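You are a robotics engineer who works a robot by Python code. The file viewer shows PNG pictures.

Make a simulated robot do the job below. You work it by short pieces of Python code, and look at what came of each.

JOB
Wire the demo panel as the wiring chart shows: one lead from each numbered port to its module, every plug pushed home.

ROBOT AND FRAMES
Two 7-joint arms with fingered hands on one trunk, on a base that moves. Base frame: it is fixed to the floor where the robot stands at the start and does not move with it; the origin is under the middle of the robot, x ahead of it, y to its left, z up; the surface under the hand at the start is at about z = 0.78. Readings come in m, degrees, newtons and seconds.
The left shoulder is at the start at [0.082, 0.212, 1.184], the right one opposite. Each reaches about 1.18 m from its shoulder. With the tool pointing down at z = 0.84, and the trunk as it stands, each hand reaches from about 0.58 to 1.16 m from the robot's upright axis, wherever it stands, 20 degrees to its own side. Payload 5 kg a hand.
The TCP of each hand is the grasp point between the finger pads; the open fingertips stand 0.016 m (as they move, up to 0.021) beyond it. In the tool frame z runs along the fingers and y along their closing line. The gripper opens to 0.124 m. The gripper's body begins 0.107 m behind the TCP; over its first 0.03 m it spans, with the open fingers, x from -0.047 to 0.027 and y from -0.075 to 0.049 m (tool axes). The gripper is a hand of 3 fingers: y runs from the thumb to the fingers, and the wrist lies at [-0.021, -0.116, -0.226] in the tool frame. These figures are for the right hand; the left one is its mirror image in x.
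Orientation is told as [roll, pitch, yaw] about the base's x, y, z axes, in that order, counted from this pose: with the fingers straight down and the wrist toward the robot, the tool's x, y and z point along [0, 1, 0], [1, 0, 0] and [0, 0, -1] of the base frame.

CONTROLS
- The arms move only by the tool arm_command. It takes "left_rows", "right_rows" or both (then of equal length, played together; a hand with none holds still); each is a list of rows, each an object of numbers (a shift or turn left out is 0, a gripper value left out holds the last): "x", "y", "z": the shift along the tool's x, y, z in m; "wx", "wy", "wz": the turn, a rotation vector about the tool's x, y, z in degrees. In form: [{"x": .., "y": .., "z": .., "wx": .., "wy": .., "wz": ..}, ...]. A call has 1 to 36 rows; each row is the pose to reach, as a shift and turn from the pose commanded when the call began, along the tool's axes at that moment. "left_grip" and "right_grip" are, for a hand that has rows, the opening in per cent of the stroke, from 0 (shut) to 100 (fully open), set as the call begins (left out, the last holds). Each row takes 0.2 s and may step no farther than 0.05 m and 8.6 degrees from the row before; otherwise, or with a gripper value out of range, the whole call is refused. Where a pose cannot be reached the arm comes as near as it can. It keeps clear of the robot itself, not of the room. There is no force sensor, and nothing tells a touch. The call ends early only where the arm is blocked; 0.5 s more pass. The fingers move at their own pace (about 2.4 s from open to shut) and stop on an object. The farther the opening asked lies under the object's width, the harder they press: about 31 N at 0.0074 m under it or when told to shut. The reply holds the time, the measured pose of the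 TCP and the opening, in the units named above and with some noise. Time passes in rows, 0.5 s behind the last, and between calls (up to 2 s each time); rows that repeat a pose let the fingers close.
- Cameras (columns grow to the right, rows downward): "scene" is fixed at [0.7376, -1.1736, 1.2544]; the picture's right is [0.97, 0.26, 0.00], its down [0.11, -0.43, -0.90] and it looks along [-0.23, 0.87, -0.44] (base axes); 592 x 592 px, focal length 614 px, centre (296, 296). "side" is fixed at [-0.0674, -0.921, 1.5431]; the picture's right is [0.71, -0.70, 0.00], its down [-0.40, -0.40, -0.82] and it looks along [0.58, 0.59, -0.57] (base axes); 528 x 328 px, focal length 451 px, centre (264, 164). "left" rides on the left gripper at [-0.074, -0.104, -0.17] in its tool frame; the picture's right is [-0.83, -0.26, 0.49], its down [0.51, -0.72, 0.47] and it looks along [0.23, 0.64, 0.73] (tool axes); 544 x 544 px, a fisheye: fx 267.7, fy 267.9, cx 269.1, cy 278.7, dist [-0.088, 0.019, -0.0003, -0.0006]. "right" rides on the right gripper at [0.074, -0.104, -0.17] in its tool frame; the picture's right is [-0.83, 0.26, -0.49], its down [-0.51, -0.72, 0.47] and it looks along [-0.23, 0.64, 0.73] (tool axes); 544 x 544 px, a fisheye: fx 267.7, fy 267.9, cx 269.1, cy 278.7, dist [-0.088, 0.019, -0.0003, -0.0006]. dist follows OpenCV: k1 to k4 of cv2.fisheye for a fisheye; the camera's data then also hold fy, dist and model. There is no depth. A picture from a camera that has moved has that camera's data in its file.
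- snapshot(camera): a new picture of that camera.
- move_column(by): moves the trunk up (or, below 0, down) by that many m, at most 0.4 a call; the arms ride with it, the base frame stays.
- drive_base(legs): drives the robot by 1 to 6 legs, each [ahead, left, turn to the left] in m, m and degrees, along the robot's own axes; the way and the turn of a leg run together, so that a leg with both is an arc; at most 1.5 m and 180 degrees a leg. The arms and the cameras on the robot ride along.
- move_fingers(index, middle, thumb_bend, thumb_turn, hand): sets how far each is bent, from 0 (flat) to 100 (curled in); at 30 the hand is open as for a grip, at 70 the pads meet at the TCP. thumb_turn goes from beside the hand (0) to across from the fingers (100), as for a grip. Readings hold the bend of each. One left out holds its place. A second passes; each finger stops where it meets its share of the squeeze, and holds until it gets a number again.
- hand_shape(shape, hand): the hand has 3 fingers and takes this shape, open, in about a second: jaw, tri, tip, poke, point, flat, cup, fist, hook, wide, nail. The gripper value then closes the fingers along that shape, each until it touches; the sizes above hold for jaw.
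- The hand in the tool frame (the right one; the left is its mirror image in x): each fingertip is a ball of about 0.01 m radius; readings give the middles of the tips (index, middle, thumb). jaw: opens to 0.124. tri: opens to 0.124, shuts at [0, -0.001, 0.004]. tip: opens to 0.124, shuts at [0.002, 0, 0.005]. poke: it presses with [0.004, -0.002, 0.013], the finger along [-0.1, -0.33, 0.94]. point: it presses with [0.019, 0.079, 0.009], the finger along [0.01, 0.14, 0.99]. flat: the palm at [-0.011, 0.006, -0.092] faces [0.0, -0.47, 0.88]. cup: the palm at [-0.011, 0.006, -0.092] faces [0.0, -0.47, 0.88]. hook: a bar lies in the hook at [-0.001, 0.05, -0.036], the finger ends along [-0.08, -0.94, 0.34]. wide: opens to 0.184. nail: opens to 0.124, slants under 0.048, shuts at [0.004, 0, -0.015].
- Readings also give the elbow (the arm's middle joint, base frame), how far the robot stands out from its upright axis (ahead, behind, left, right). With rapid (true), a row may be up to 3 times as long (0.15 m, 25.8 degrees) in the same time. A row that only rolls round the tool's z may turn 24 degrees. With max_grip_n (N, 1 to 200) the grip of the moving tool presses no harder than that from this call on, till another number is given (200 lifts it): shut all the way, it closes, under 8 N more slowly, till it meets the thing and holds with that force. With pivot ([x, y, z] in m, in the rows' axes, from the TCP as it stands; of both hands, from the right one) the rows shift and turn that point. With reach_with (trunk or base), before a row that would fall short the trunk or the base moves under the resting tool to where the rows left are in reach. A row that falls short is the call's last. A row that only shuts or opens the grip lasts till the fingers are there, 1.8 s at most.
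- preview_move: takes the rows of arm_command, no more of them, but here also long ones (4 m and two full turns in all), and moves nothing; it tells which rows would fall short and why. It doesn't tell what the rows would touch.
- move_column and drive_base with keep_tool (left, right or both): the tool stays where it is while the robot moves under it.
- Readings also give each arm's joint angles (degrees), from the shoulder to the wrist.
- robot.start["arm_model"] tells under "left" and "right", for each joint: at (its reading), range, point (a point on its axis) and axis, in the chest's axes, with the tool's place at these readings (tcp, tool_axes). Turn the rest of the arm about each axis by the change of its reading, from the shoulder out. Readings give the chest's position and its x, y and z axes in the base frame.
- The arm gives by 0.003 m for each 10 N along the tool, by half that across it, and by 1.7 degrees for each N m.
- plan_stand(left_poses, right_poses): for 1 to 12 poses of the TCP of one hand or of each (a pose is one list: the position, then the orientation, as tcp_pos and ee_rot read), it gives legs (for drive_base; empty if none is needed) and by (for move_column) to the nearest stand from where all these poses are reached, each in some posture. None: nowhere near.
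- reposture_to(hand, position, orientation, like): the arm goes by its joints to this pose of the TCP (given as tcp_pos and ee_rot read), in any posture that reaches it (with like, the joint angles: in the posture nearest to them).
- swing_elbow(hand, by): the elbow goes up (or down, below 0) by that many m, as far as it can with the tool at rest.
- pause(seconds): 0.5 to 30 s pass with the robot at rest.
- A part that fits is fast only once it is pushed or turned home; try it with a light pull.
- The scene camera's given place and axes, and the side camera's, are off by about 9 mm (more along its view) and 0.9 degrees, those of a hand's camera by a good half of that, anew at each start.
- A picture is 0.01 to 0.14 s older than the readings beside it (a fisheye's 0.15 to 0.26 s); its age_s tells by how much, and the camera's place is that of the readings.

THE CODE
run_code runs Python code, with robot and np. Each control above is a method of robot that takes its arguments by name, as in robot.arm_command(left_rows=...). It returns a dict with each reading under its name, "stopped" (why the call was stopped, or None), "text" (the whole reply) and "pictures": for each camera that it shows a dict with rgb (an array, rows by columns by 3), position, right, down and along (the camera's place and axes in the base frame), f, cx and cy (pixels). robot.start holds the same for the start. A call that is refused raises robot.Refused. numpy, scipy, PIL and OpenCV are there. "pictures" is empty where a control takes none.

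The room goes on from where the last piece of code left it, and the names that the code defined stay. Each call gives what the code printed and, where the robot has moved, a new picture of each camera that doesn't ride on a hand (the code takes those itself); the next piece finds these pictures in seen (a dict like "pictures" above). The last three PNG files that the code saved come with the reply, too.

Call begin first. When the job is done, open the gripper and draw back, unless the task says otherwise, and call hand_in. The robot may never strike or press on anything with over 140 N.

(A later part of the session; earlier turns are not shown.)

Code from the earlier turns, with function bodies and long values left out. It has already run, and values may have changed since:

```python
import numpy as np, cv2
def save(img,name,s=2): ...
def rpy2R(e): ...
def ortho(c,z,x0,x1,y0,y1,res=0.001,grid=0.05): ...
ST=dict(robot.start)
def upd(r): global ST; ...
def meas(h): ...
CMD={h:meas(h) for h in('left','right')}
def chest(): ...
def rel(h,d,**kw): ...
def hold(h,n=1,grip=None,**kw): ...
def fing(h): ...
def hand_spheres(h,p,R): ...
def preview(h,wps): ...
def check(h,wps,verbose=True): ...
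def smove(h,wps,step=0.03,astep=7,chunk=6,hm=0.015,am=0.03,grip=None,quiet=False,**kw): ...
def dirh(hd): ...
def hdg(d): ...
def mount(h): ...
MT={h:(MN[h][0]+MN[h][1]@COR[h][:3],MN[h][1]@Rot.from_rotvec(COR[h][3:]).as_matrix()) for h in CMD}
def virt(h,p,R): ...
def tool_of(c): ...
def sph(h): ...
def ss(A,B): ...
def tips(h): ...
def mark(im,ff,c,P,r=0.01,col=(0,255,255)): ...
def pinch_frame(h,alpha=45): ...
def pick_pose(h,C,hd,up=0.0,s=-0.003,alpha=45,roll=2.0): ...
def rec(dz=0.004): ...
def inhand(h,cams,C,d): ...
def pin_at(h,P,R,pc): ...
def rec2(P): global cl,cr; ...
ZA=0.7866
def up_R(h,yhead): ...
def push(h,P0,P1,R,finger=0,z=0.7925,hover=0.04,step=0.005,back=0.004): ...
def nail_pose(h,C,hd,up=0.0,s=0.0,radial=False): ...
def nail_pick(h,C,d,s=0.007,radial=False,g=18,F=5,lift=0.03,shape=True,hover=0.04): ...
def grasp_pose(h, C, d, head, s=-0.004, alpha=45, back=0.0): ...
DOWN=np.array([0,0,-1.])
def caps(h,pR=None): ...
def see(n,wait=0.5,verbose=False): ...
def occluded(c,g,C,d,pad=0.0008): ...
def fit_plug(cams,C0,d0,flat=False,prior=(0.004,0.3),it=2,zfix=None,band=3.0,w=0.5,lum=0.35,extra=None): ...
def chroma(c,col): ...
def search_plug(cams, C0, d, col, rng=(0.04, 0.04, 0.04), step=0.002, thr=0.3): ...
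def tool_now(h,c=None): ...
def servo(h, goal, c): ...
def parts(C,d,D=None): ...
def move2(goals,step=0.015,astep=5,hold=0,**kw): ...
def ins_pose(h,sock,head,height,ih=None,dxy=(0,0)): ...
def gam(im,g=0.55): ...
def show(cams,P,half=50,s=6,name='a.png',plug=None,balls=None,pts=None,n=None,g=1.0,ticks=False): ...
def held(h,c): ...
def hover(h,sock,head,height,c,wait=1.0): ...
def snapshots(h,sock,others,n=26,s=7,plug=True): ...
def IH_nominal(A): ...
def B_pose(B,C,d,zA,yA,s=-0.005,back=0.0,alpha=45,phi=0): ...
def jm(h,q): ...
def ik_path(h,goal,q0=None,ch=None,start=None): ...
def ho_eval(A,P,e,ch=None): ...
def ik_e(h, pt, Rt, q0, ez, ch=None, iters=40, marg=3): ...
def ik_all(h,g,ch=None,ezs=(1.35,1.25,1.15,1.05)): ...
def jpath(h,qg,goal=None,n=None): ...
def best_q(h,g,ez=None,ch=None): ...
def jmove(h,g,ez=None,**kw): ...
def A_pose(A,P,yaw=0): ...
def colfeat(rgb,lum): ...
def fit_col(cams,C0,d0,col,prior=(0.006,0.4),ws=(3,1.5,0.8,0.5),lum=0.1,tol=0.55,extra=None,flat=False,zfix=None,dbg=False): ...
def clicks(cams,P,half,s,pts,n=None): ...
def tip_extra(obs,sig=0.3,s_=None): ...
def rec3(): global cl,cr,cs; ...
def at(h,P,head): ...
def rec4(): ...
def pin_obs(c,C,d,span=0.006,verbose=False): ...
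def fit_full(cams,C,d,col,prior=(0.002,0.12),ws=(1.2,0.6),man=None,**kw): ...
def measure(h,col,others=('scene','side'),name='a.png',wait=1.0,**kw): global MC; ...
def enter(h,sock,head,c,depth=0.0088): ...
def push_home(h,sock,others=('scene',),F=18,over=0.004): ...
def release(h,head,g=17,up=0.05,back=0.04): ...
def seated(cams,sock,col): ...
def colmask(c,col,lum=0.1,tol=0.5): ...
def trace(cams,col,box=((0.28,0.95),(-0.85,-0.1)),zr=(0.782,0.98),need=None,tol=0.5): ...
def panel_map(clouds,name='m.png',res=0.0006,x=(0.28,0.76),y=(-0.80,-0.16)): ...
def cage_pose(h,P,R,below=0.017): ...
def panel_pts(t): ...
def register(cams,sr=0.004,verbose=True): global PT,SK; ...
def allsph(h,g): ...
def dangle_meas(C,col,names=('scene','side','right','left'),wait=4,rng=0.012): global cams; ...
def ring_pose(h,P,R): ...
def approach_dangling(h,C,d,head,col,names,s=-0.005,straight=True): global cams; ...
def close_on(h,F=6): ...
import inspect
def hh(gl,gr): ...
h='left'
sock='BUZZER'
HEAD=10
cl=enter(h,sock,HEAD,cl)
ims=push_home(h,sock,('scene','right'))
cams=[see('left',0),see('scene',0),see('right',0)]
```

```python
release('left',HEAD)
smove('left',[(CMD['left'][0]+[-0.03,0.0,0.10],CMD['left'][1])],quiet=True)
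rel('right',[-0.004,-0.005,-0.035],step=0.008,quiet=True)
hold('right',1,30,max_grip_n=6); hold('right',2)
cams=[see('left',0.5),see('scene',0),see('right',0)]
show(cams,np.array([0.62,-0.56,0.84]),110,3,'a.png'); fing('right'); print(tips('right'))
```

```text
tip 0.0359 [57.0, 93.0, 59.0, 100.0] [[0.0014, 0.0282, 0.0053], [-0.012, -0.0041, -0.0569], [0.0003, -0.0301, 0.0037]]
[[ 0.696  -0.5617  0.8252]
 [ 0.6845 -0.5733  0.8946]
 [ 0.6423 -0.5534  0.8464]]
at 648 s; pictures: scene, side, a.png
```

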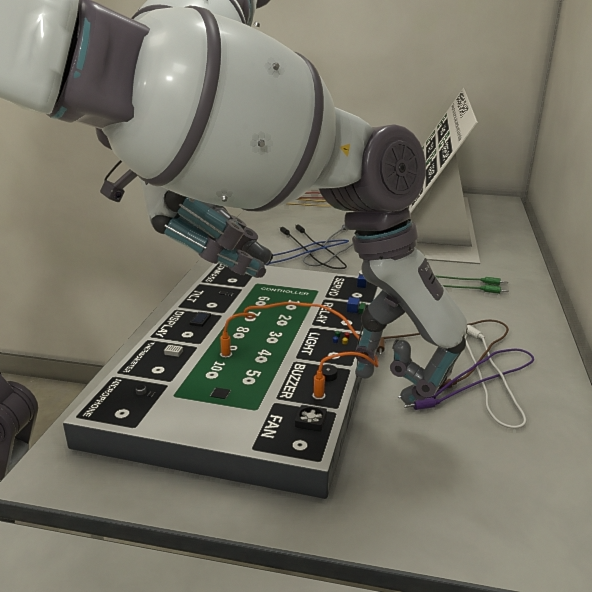

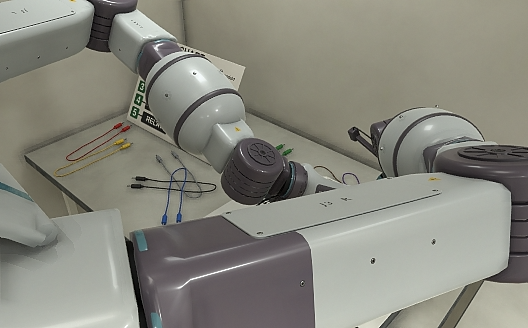

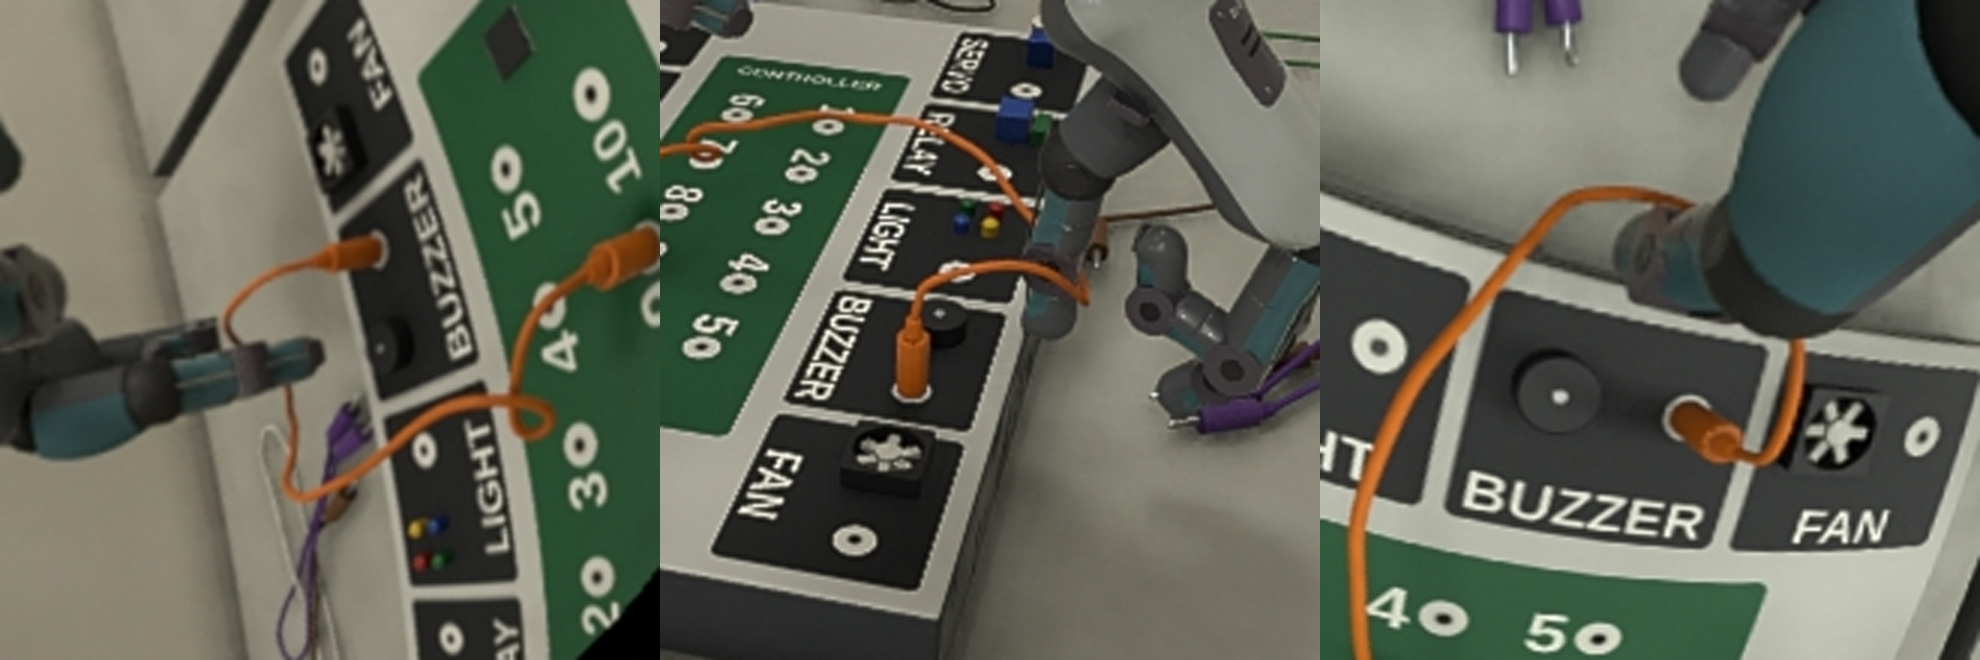

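```python
rel('right',[-0.012,0.0,0.03],step=0.006,quiet=True)
c1=see('scene',0.5)
rel('right',[-0.004,0.0,0.025],step=0.006,quiet=True)
cams=[see('left',0.5),see('scene',0),see('right',0)]
show([c1]+cams,np.array([0.6,-0.56,0.85]),120,3,'a.png',n=2)
```

```text
at 652 s; pictures: scene, side, a.png
```

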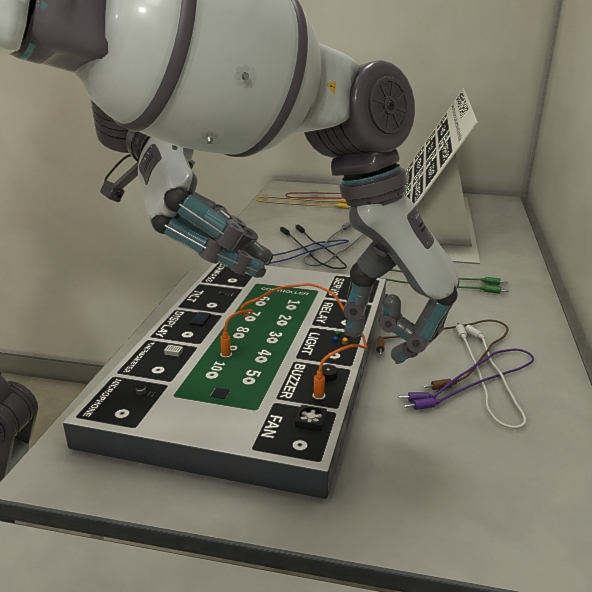

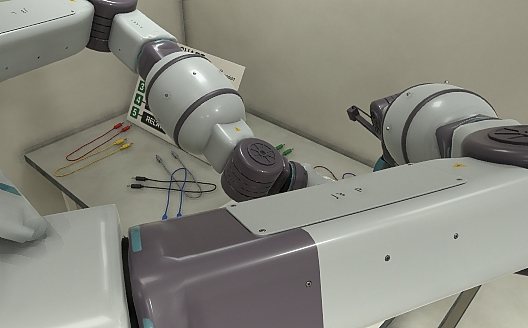

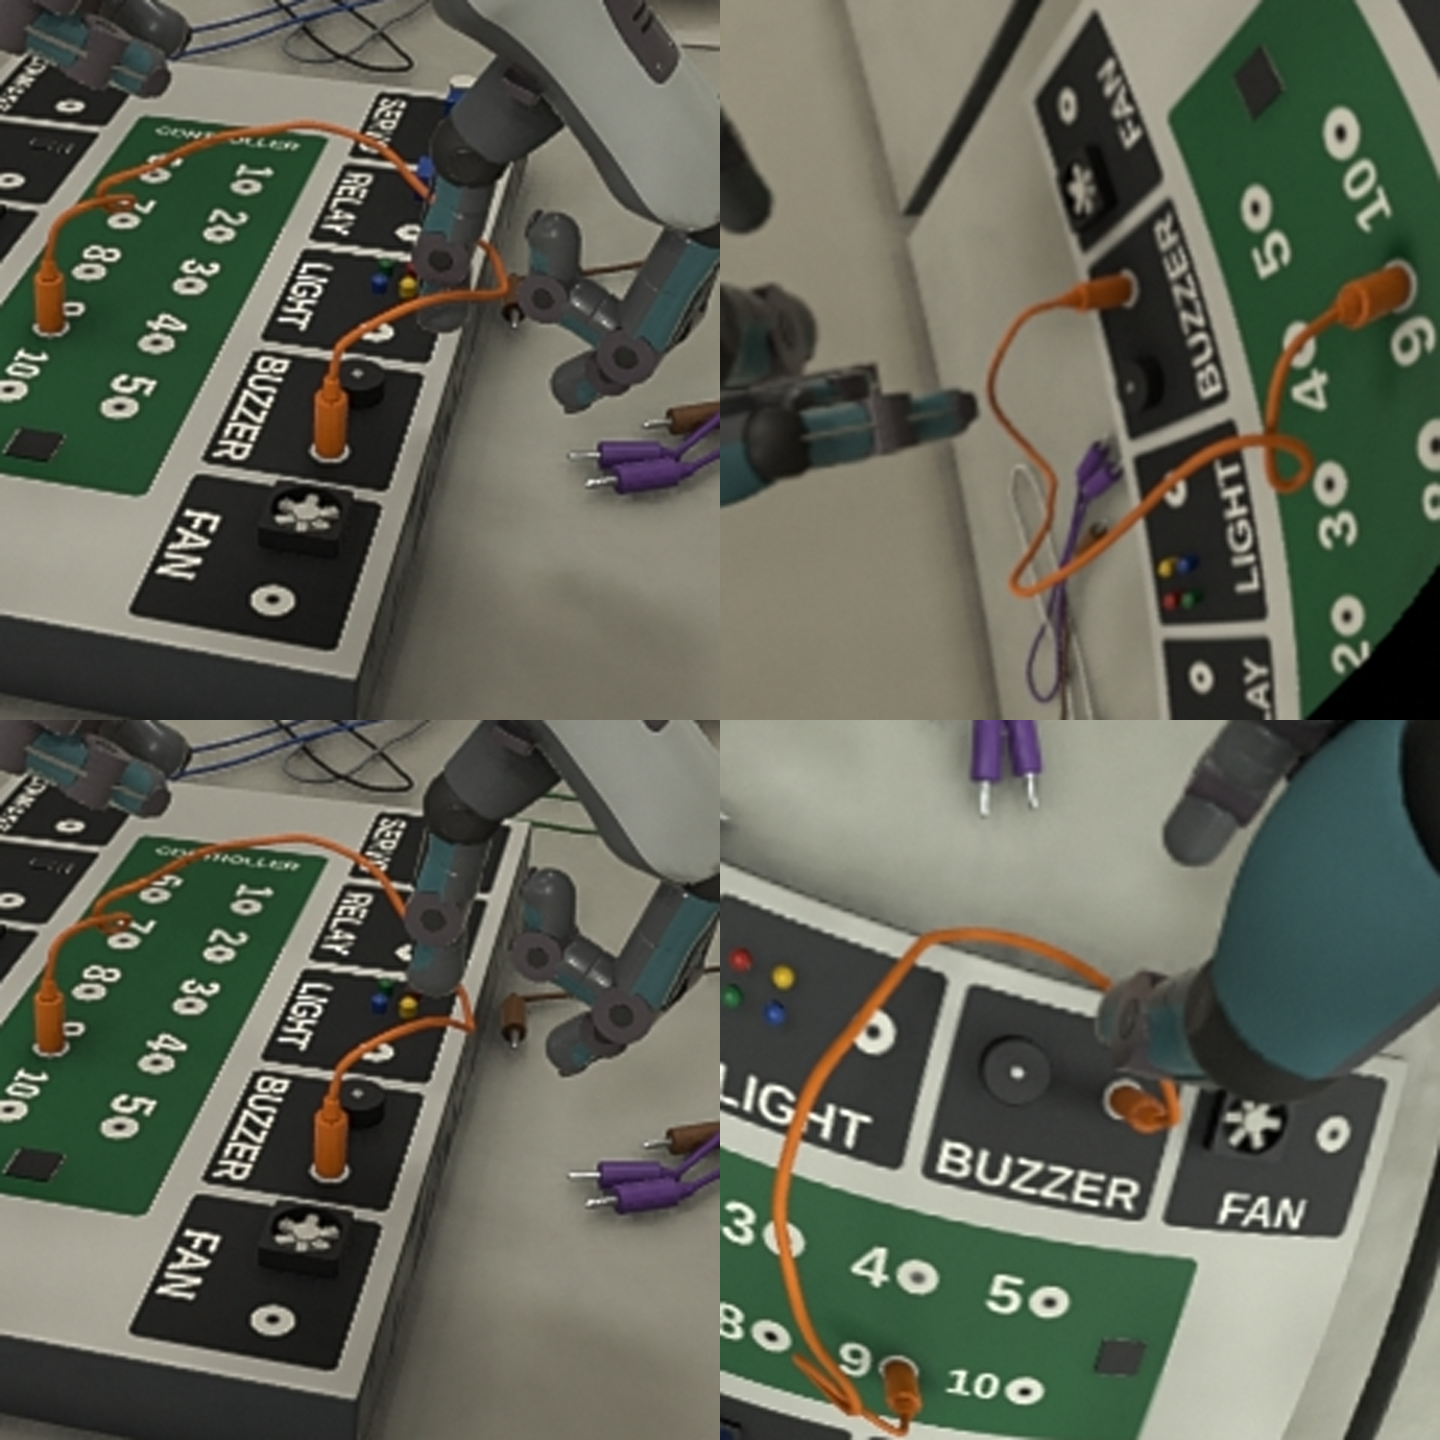

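```python
rel('right',[0.0,-0.03,0.12],step=0.02,quiet=True)
cams=[see('left',2.0),see('scene',0),see('right',0)]
P=trace(cams,'orange',need=2,tol=0.3); panel_map({'orange':P},'m.png',res=0.0007)
seated(cams,'9','orange'); seated(cams,'BUZZER','orange')
save(cams[2]['rgb'],'b.png',2)
```

```text
9 seated centre mm [-0.2 -0.2 14.7] [-0.01 -0.01 -1.  ]
BUZZER seated centre mm [ 0.1 -0.6 14.7] [ 0.01 -0.01 -1.  ]
at 655 s; pictures: scene, side, m.png, b.png
```

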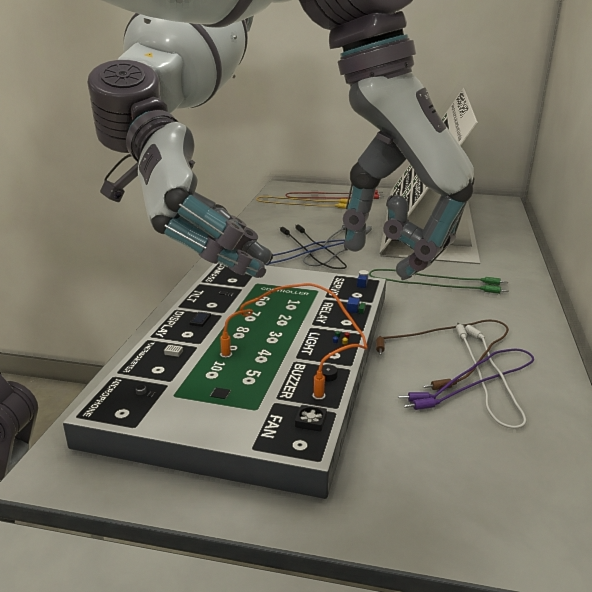

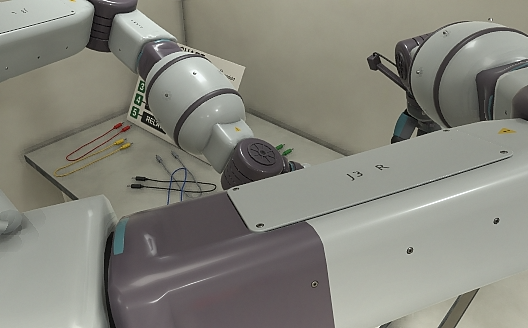

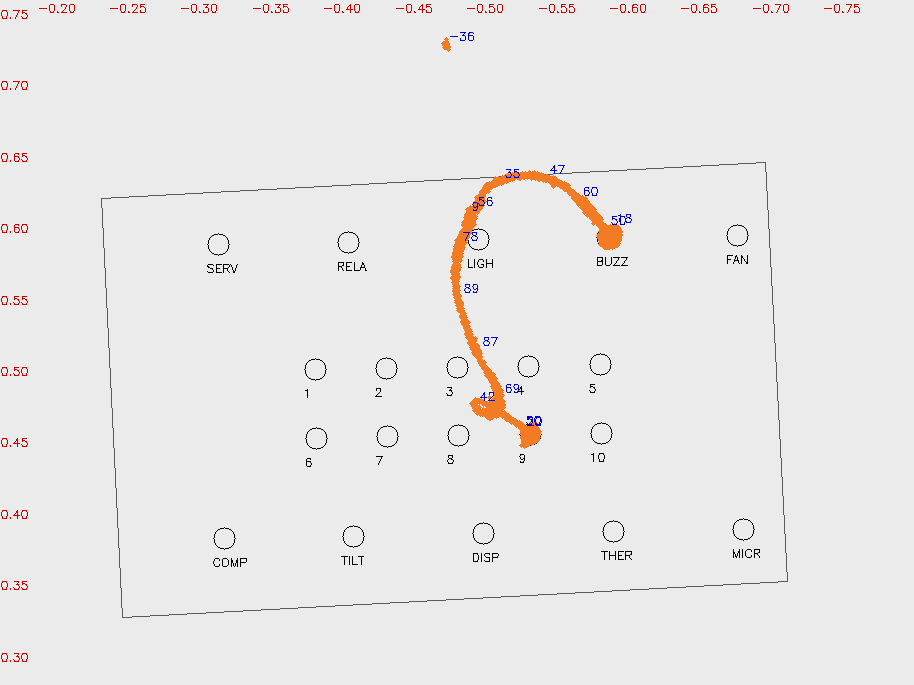

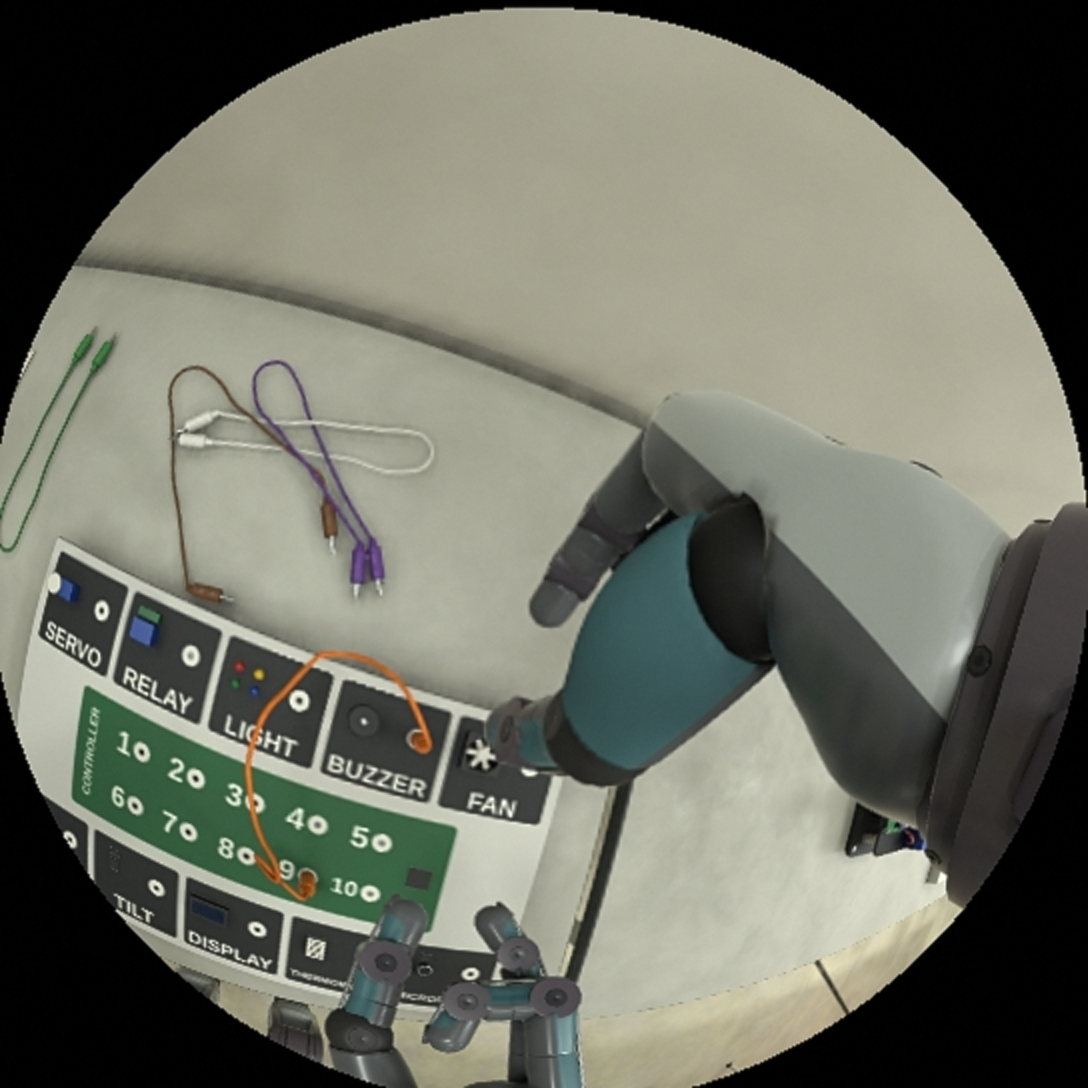

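```python
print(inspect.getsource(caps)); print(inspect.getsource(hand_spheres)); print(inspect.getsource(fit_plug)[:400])
g=(np.array([0.76,-0.56,0.86]),rpy2R([0,0,0]))
ok=smove('right',[(np.array([0.75,-0.58,0.95]),g[1]),g])
cams=[see('right',0.8),see('scene',0),see('left',0)]
print(cams[0]['position'],cams[0].get('nr'))
save(np.hstack([ortho(c,0.784,0.62,0.9,-0.60,-0.25,0.0004) for c in cams[:2]]),'a.png',1)
```

```text
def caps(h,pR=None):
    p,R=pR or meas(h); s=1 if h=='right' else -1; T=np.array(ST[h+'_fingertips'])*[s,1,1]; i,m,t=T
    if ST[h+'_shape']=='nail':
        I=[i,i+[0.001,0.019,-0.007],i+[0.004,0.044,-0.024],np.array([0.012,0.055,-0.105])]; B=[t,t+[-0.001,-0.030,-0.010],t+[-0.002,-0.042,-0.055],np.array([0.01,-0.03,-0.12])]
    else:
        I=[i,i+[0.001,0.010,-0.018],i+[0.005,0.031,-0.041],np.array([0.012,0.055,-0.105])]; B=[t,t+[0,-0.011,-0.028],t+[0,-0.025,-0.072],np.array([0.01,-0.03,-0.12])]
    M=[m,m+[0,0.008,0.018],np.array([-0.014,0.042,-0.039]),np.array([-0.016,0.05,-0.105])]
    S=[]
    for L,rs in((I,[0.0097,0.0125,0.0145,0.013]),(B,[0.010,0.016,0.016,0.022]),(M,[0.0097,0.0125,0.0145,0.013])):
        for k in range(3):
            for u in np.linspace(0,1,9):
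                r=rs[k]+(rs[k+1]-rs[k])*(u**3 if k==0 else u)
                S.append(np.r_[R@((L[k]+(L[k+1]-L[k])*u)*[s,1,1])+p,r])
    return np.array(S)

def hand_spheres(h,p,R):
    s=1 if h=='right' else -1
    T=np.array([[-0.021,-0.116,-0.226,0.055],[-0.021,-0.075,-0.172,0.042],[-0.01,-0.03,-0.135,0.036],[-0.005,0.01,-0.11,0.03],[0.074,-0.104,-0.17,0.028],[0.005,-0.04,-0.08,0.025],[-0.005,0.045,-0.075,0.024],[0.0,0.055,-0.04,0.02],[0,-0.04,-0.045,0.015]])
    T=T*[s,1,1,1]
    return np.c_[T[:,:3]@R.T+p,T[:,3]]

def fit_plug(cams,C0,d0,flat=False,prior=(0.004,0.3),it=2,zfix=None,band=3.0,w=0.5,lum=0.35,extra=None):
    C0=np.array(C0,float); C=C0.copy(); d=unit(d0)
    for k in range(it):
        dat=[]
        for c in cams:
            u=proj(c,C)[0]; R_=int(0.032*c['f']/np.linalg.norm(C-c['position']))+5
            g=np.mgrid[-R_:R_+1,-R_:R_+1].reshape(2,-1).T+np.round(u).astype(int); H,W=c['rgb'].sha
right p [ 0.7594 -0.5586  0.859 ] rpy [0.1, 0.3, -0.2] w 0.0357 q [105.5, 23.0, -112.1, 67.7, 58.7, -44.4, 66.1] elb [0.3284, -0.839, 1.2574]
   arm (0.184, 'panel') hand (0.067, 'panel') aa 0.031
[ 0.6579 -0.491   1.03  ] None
at 658 s; pictures: scene, side, a.png
```

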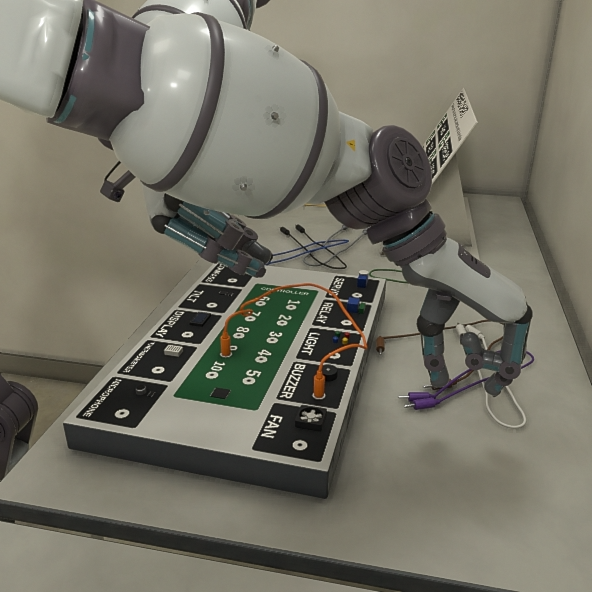

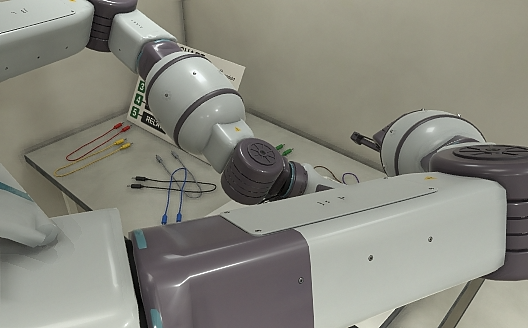

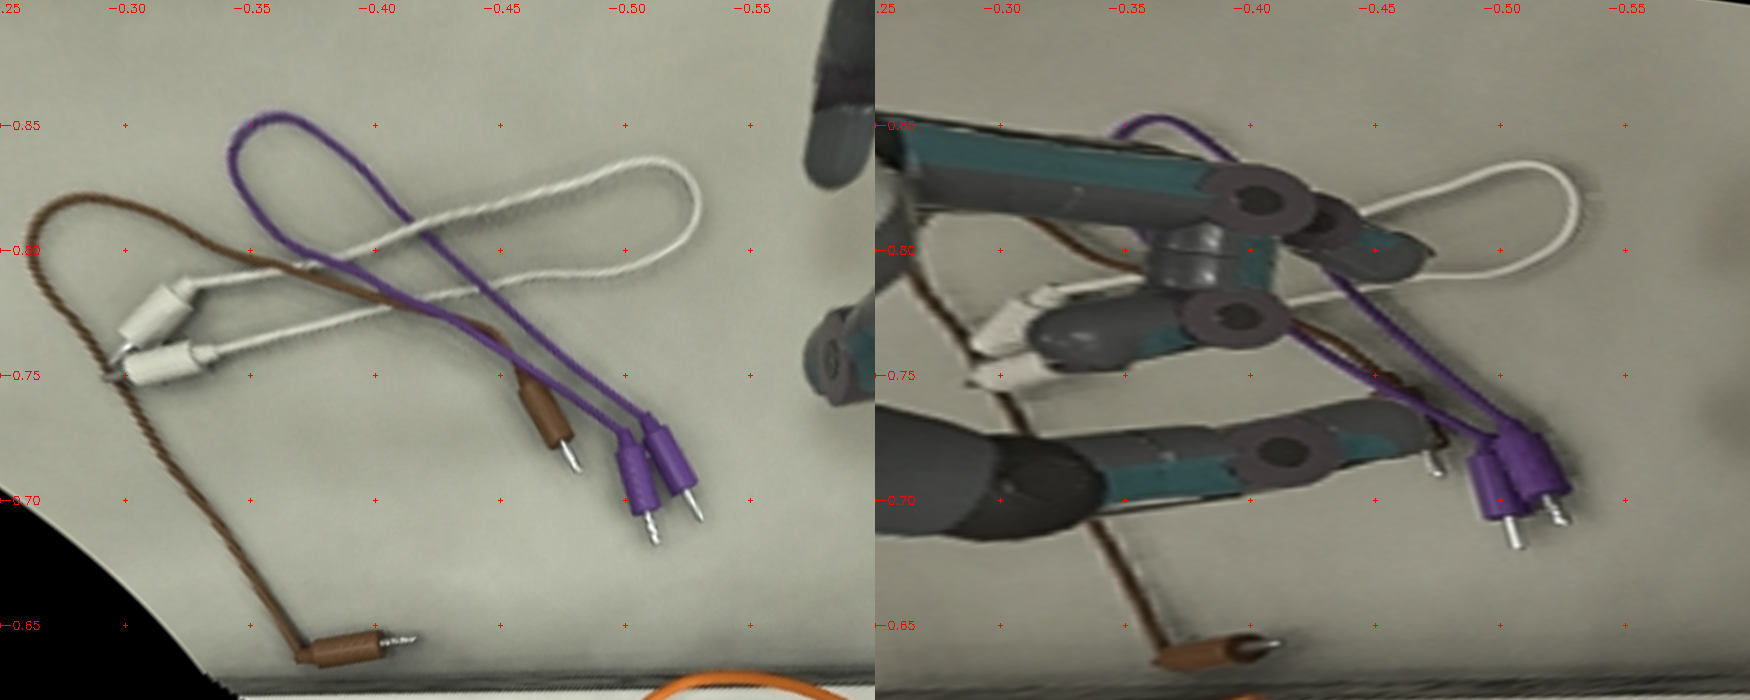

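```python
print(smove('left',[(np.array([0.47,-0.36,1.08]),CMD['left'][1])]))
upd(robot.hand_shape(shape='poke',hand='right')); fing('right')
t=np.array(ST['right_fingertips']); print(t)
```

```text
left p [ 0.4674 -0.3578  1.0833] rpy [54.7, -7.4, -79.4] w 0.0201 q [123.3, 60.0, -120.7, 136.7, 4.5, -39.6, 30.2] elb [0.1435, 0.1424, 1.3539]
   arm (0.22, 'lwall') hand (0.239, 'panel') aa 0.179
True
poke 0.0001 [70.0, 91.0, 100.0, 88.0] [[0.0038, 0.0046, 0.0056], [-0.0126, -0.0042, -0.0535], [0.0184, -0.0009, -0.0431]]
[[ 0.0038  0.0046  0.0056]
 [-0.0126 -0.0042 -0.0535]
 [ 0.0184 -0.0009 -0.0431]]
at 663 s; pictures: scene, side
```

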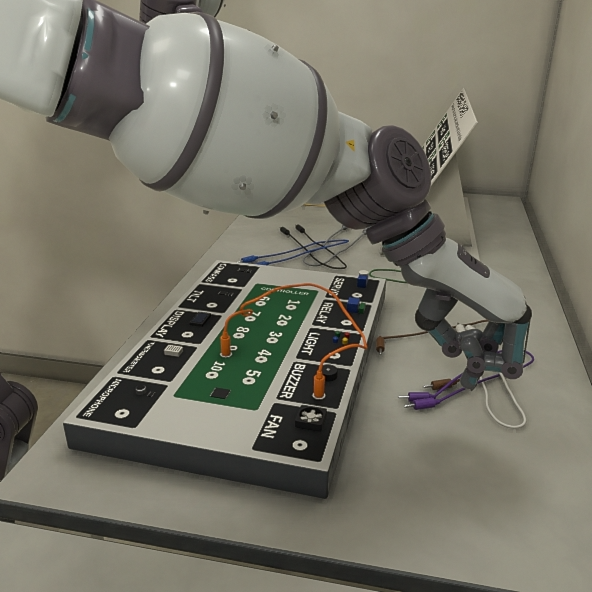

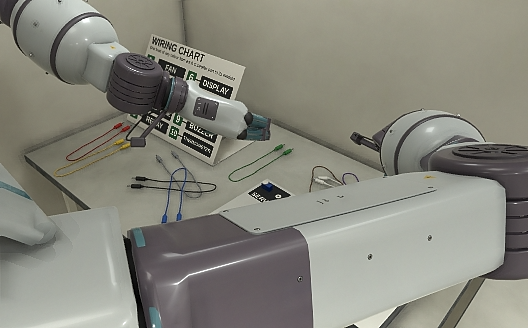

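```python
print(push('right',[0.699,-0.4885],[0.724,-0.552],up_R('right',0),finger=0,z=0.7925))
print(smove('right',[(np.array([0.76,-0.60,0.87]),rpy2R([0,0,0]))]))
cams=[see('right',0.8),see('scene',0),see('left',0)]
save(np.hstack([ortho(c,0.7866,0.62,0.9,-0.65,-0.25,0.0005) for c in cams[:2]]),'a.png',1)
```

```text
right p [ 0.6935 -0.4923  0.8373] rpy [0.0, 0.0, -0.2] w 0.0001 q [103.7, 21.6, -112.7, 77.4, 48.9, -50.3, 79.9] elb [0.3285, -0.8273, 1.2506]
   arm (0.162, 'panel') hand (0.022, 'panel') aa 0.097
True
right p [ 0.7575 -0.6008  0.8689] rpy [0.1, 0.3, -0.3] w 0.0001 q [106.5, 26.6, -112.7, 69.3, 60.2, -43.1, 63.6] elb [0.3143, -0.8682, 1.2706]
   arm (0.195, 'panel') hand (0.072, 'panel') aa 0.201
True
at 673 s; pictures: scene, side, a.png
```

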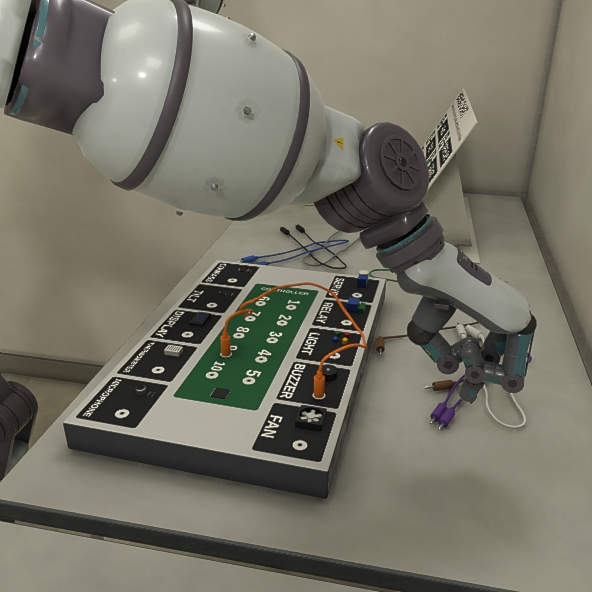

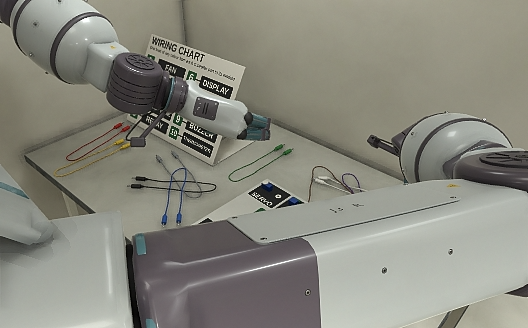

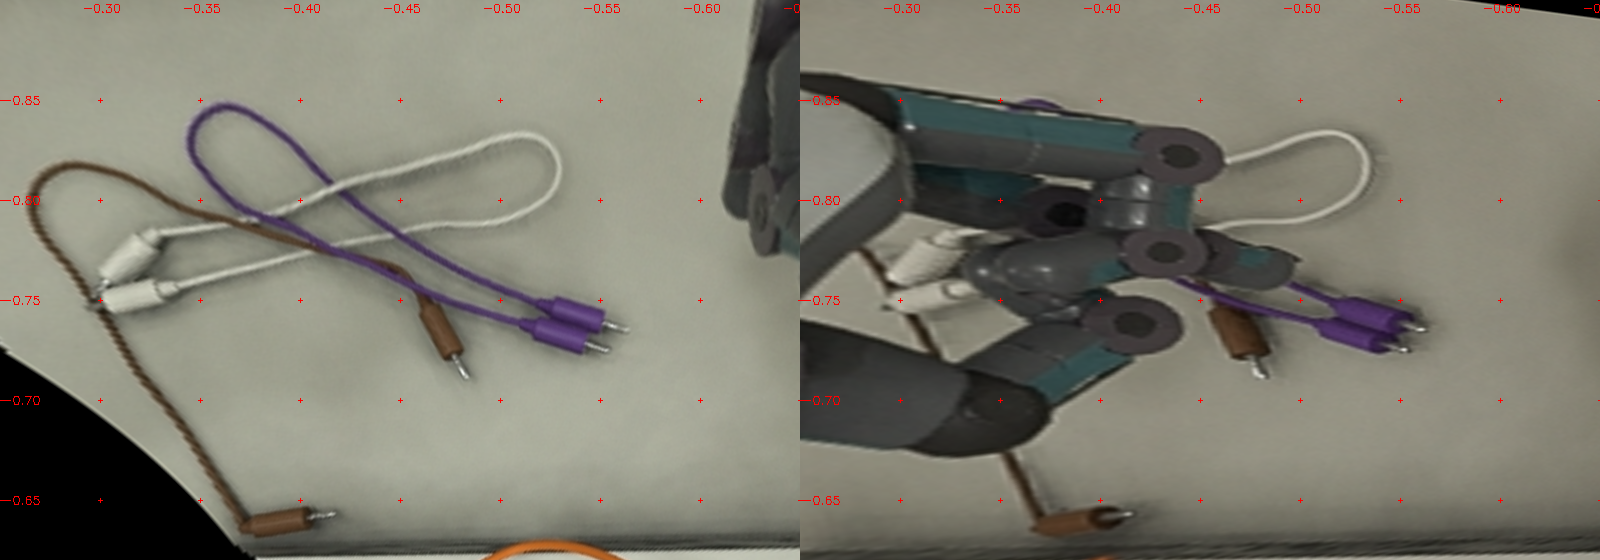

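```python
print(push('right',[0.712,-0.531],[0.765,-0.533],up_R('right',0),finger=0,z=0.7925))
print(smove('right',[(np.array([0.74,-0.62,0.90]),rpy2R([0,10,0]))]))
cams=[see('right',0.8),see('scene',0),see('left',0)]; print(cams[0].get('nr'))
save(np.hstack([ortho(c,0.7866,0.62,0.9,-0.65,-0.25,0.0005) for c in cams[:2]]),'a.png',1)
```

```text
right p [ 0.7092 -0.5355  0.836 ] rpy [0.0, 0.0, -0.3] w 0.0001 q [105.0, 24.3, -114.0, 76.4, 51.0, -47.0, 76.7] elb [0.3226, -0.8481, 1.2602]
   arm (0.161, 'panel') hand (0.022, 'panel') aa 0.136
True
right p [ 0.7389 -0.6213  0.8996] rpy [0.1, 10.0, -0.2] w 0.0001 q [109.5, 27.8, -111.3, 68.0, 76.1, -50.2, 50.1] elb [0.3158, -0.8754, 1.2914]
   arm (0.225, 'wall') hand (0.099, 'panel') aa 0.21
True
2
at 682 s; pictures: scene, side, a.png
```

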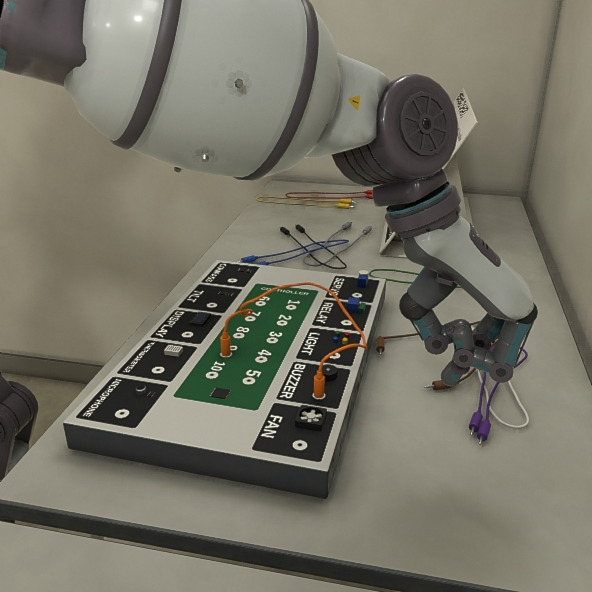

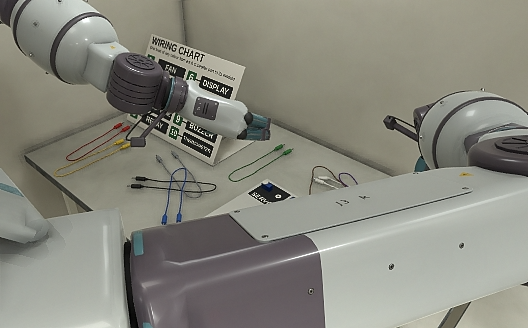

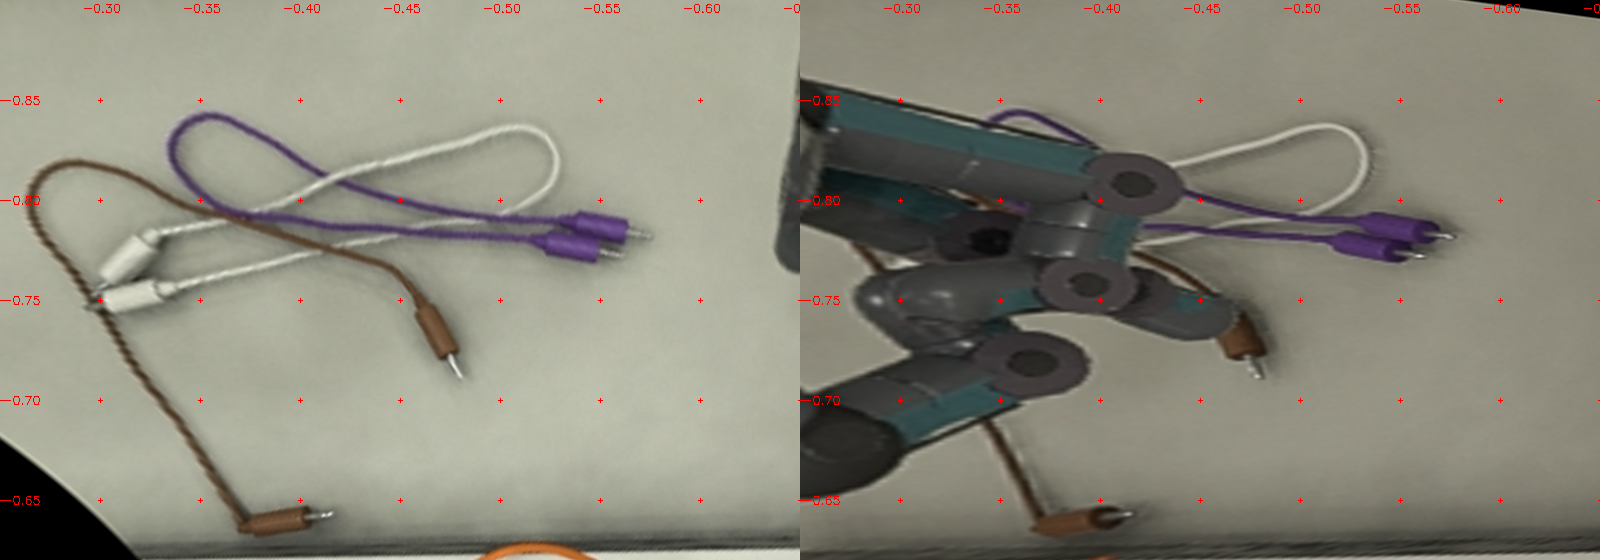

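```python
def tfit(cams,xy,hd,col,show_=True,**kw):
    C,d=fit_plug(cams,[xy[0],xy[1],ZA],dirh(hd),flat=True,zfix=ZA,**kw)
    print(col,'C',C.round(4),'hd',round(hdg(d),1))
    if show_: show(cams,C,30,6,'a.png',plug=(C,d),g=0.8,ticks=True)
    return C,d
C,d=tfit(cams[:1],(0.735,-0.469),-152,'brown')
A='right'
upd(robot.hand_shape(shape='nail',hand=A)); hold(A,1,18,max_grip_n=5)
g=nail_pose(A,C,hdg(d),0.05,0.007)
print(smove(A,[(g[0]+[0,-0.03,0.05],g[1]),g],hm=0.0))
cams=[see(A,0.8),see('scene',0),see('left',0)]; print(cams[0].get('nr'))
for k in cams[:2]: tfit([k],C,hdg(d),'brown',False)
C,d=tfit(cams[:2],C,hdg(d),'brown')
```

```text
brown C [ 0.7348 -0.4679  0.7866] hd -151.4
right p [ 0.7228 -0.4743  0.8241] rpy [-0.1, 0.1, -66.3] w 0.0232 q [101.0, -0.8, -114.2, 45.1, 66.8, -83.6, 120.9] elb [0.3458, -0.6435, 1.2187]
   arm (0.151, 'panel') hand (0.04, 'panel') aa 0.03
True
6
brown C [ 0.7338 -0.4688  0.7866] hd -151.8
brown C [ 0.7345 -0.4674  0.7866] hd -150.9
brown C [ 0.7339 -0.4686  0.7866] hd -151.8
at 689 s; pictures: scene, side, a.png
```

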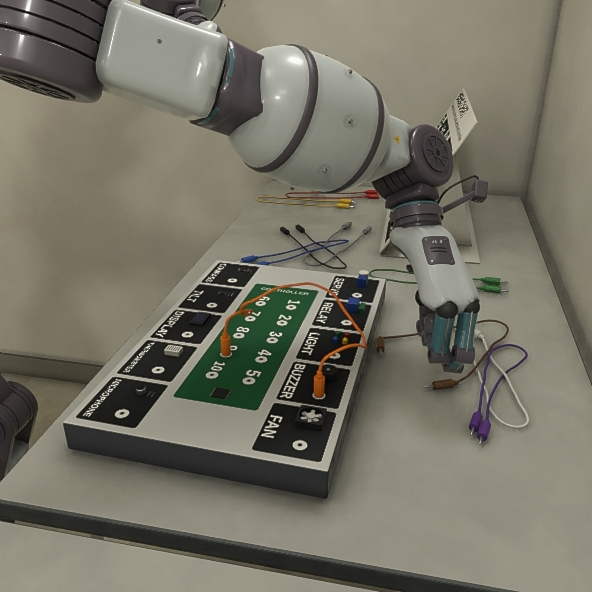

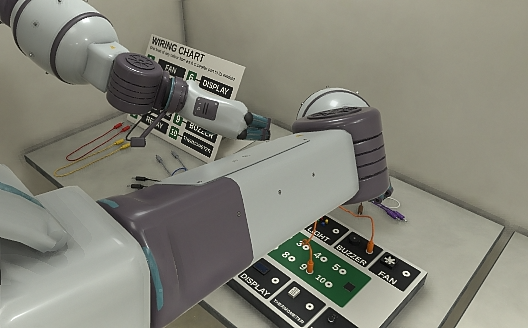

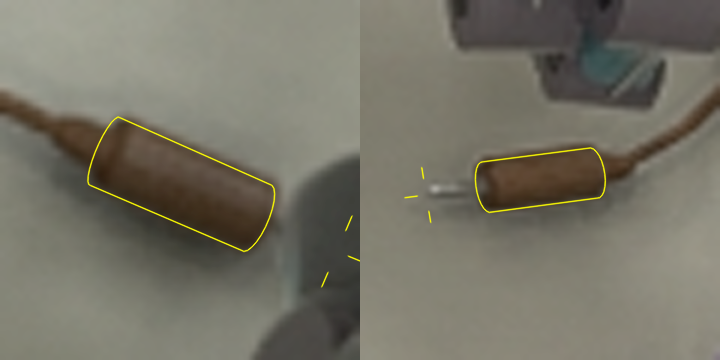

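```python
print(smove('left',[(np.array([0.40,-0.27,1.10]),CMD['left'][1])],quiet=True))
c=see(A,0.5); off=meas(A)[0]-tool_of(c)[0]; print('off',off*1000,c.get('nr'))
Cp=C+off*[1,1,0]
print(nail_pick(A,Cp,d,s=0.004))
cams=[see(A,0.5),see('scene',0)]
show(cams,Cp+[0,0,0.03],60,4,'a.png',g=0.8)
```

```text
REFUSE {'hand': (0.244, 'panel'), 'arm': (0.147, 'lwall'), 'aa': 0.053, 'ok': False, 'q': array([ 120.,   80., -114.,  141.,   21.,  -27.,    6.])} left hand would fall short: row 3 (row 3: joint 4 at its end (1 is at the shoulder); short by 0.017 m and 0.0 degrees; the last pose is in reach with the trunk moved by 0.05 m; with reach_with the robot looks for a place from which the rows are in reach)
left fingertips at the last pose, as now bent (base frame): [[0.407, -0.289, 1.098], [0.36, -0.265, 1.143], [0.4, -0.248, 1.095]]
False
off [0.1081 0.0148 0.9921] 6
right p [ 0.726  -0.4713  0.814 ] rpy [-0.2, 0.2, -66.9] w 0.0232 q [99.9, -1.7, -114.1, 42.9, 66.5, -83.2, 120.5] elb [0.3448, -0.6333, 1.2081]
   arm (0.14, 'panel') hand (0.04, 'panel') aa 0.028
tips z [0.7901 0.7913] mid-C [-2.0241  1.5077  4.0955]
nail 0.0078 [74.0, 99.0, 50.0, 100.0] [[0.0059, 0.012, -0.0151], [-0.0115, -0.0041, -0.0684], [0.0029, -0.0145, -0.0175]]
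nail 0.0074 [74.0, 100.0, 50.0, 100.0] [[0.0059, 0.012, -0.0151], [-0.0123, -0.0027, -0.069], [0.0029, -0.0145, -0.0175]]
True
at 697 s; pictures: scene, side, a.png
```

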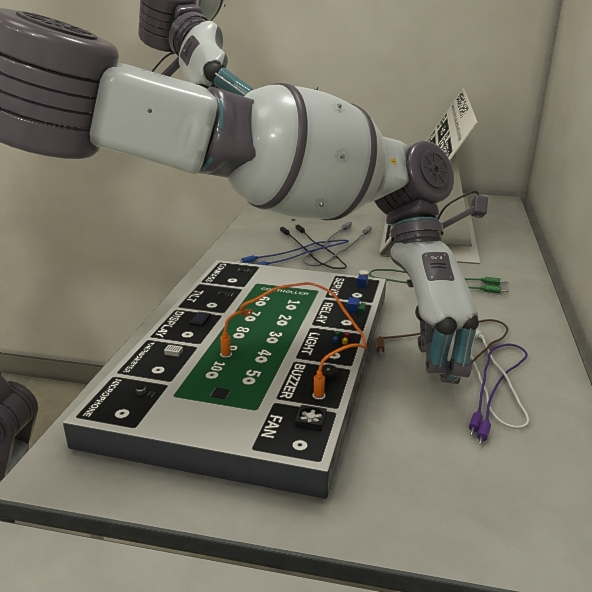

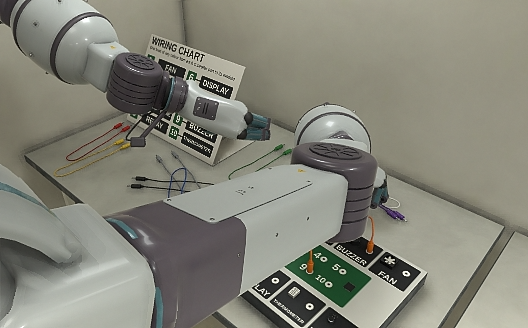

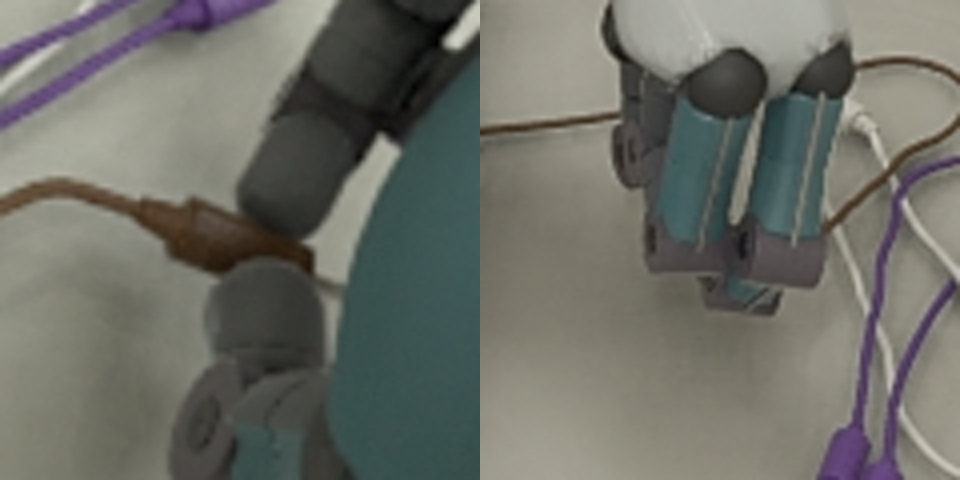

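```python
print(chest()); 
for P in [(0.52,-0.18,1.12),(0.55,-0.2,1.05),(0.55,-0.22,1.15)]:
    for hd in (10,40):
        g=grasp_pose('left',P,DOWN,hd); o=check('left',[g],False); print(P,hd,o,preview('left',[g])[0])
```

```text
(array([-0.1395, -0.4684,  1.3149]), array([[ 0.9388,  0.0037,  0.3445],
       [-0.0034,  1.    , -0.0013],
       [-0.3445,  0.    ,  0.9388]]))
(0.52, -0.18, 1.12) 10 {'hand': (0.246, 'panel'), 'arm': (0.164, 'lwall'), 'aa': 0.04, 'ok': True, 'q': array([ 155.,   72., -143.,  123.,   74.,  -17.,  -30.])} True
(0.52, -0.18, 1.12) 40 {'hand': (0.247, 'panel'), 'arm': (0.183, 'lwall'), 'aa': 0.036, 'ok': True, 'q': array([ 137.,   68., -123.,  131.,   32.,  -51.,   27.])} True
(0.55, -0.2, 1.05) 10 {'hand': (0.226, 'panel'), 'arm': (0.19, 'lwall'), 'aa': 0.034, 'ok': True, 'q': array([ 145.,   65., -144.,  119.,   34.,  -10.,    8.])} True
(0.55, -0.2, 1.05) 40 {'hand': (0.221, 'chart'), 'arm': (0.207, 'lwall'), 'aa': 0.03, 'ok': True, 'q': array([ 127.,   63., -122.,  126.,   21.,  -51.,   35.])} True
(0.55, -0.22, 1.15) 10 {'hand': (0.252, 'panel'), 'arm': (0.197, 'lwall'), 'aa': 0.036, 'ok': True, 'q': array([ 156.,   63., -144.,  121.,   68.,  -14.,  -17.])} True
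(0.55, -0.22, 1.15) 40 {'hand': (0.253, 'panel'), 'arm': (0.213, 'lwall'), 'aa': 0.032, 'ok': True, 'q': array([ 139.,   61., -122.,  127.,   36.,  -53.,   29.])} True
at 697 s; pictures: scene, side
```

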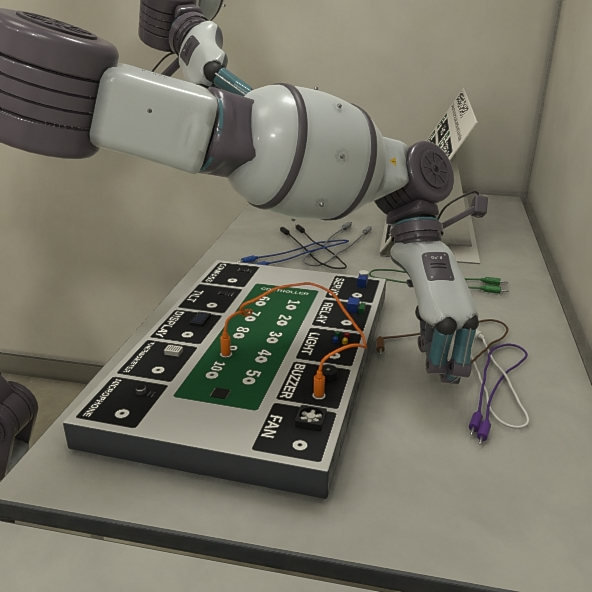

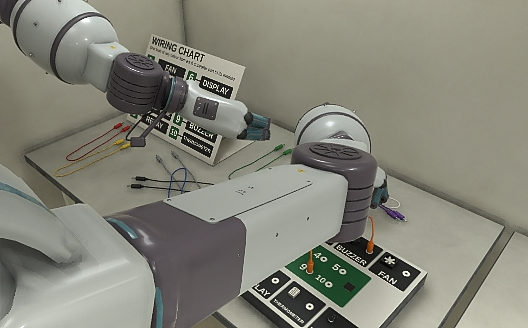

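```python
print(smove('left',[grasp_pose('left',(0.55,-0.17,1.07),DOWN,45)]))
p,R=CMD[A]
print(smove(A,[(np.array([0.725,-0.45,0.90]),R),(np.array([0.72,-0.43,1.02]),rpy2R([0,-10,-35]))],step=0.015,astep=4))
cams=[see(A,0.5),see('scene',0),see('left',0)]; fing(A)
save(np.hstack([cams[0]['rgb'],cams[2]['rgb']]),'b.png',1.6)
```

```text
left p [ 0.5503 -0.1692  1.0797] rpy [44.6, -5.5, -43.4] w 0.0201 q [129.7, 64.6, -121.9, 125.6, 24.8, -53.1, 33.7] elb [0.1048, 0.1641, 1.3665]
   arm (0.198, 'lwall') hand (0.208, 'chart') aa 0.119
True
right p [ 0.7198 -0.4306  1.0202] rpy [-0.2, -9.8, -35.1] w 0.0053 q [108.8, 10.3, -99.1, 73.9, 45.2, -89.8, 102.3] elb [0.353, -0.7342, 1.2893]
   arm (0.294, 'wall') hand (0.156, 'wall') aa 0.075
True
nail 0.0053 [74.0, 100.0, 50.0, 100.0] [[0.0057, 0.0105, -0.0151], [-0.0123, -0.0027, -0.069], [0.0031, -0.0152, -0.0161]]
at 704 s; pictures: scene, side, b.png
```

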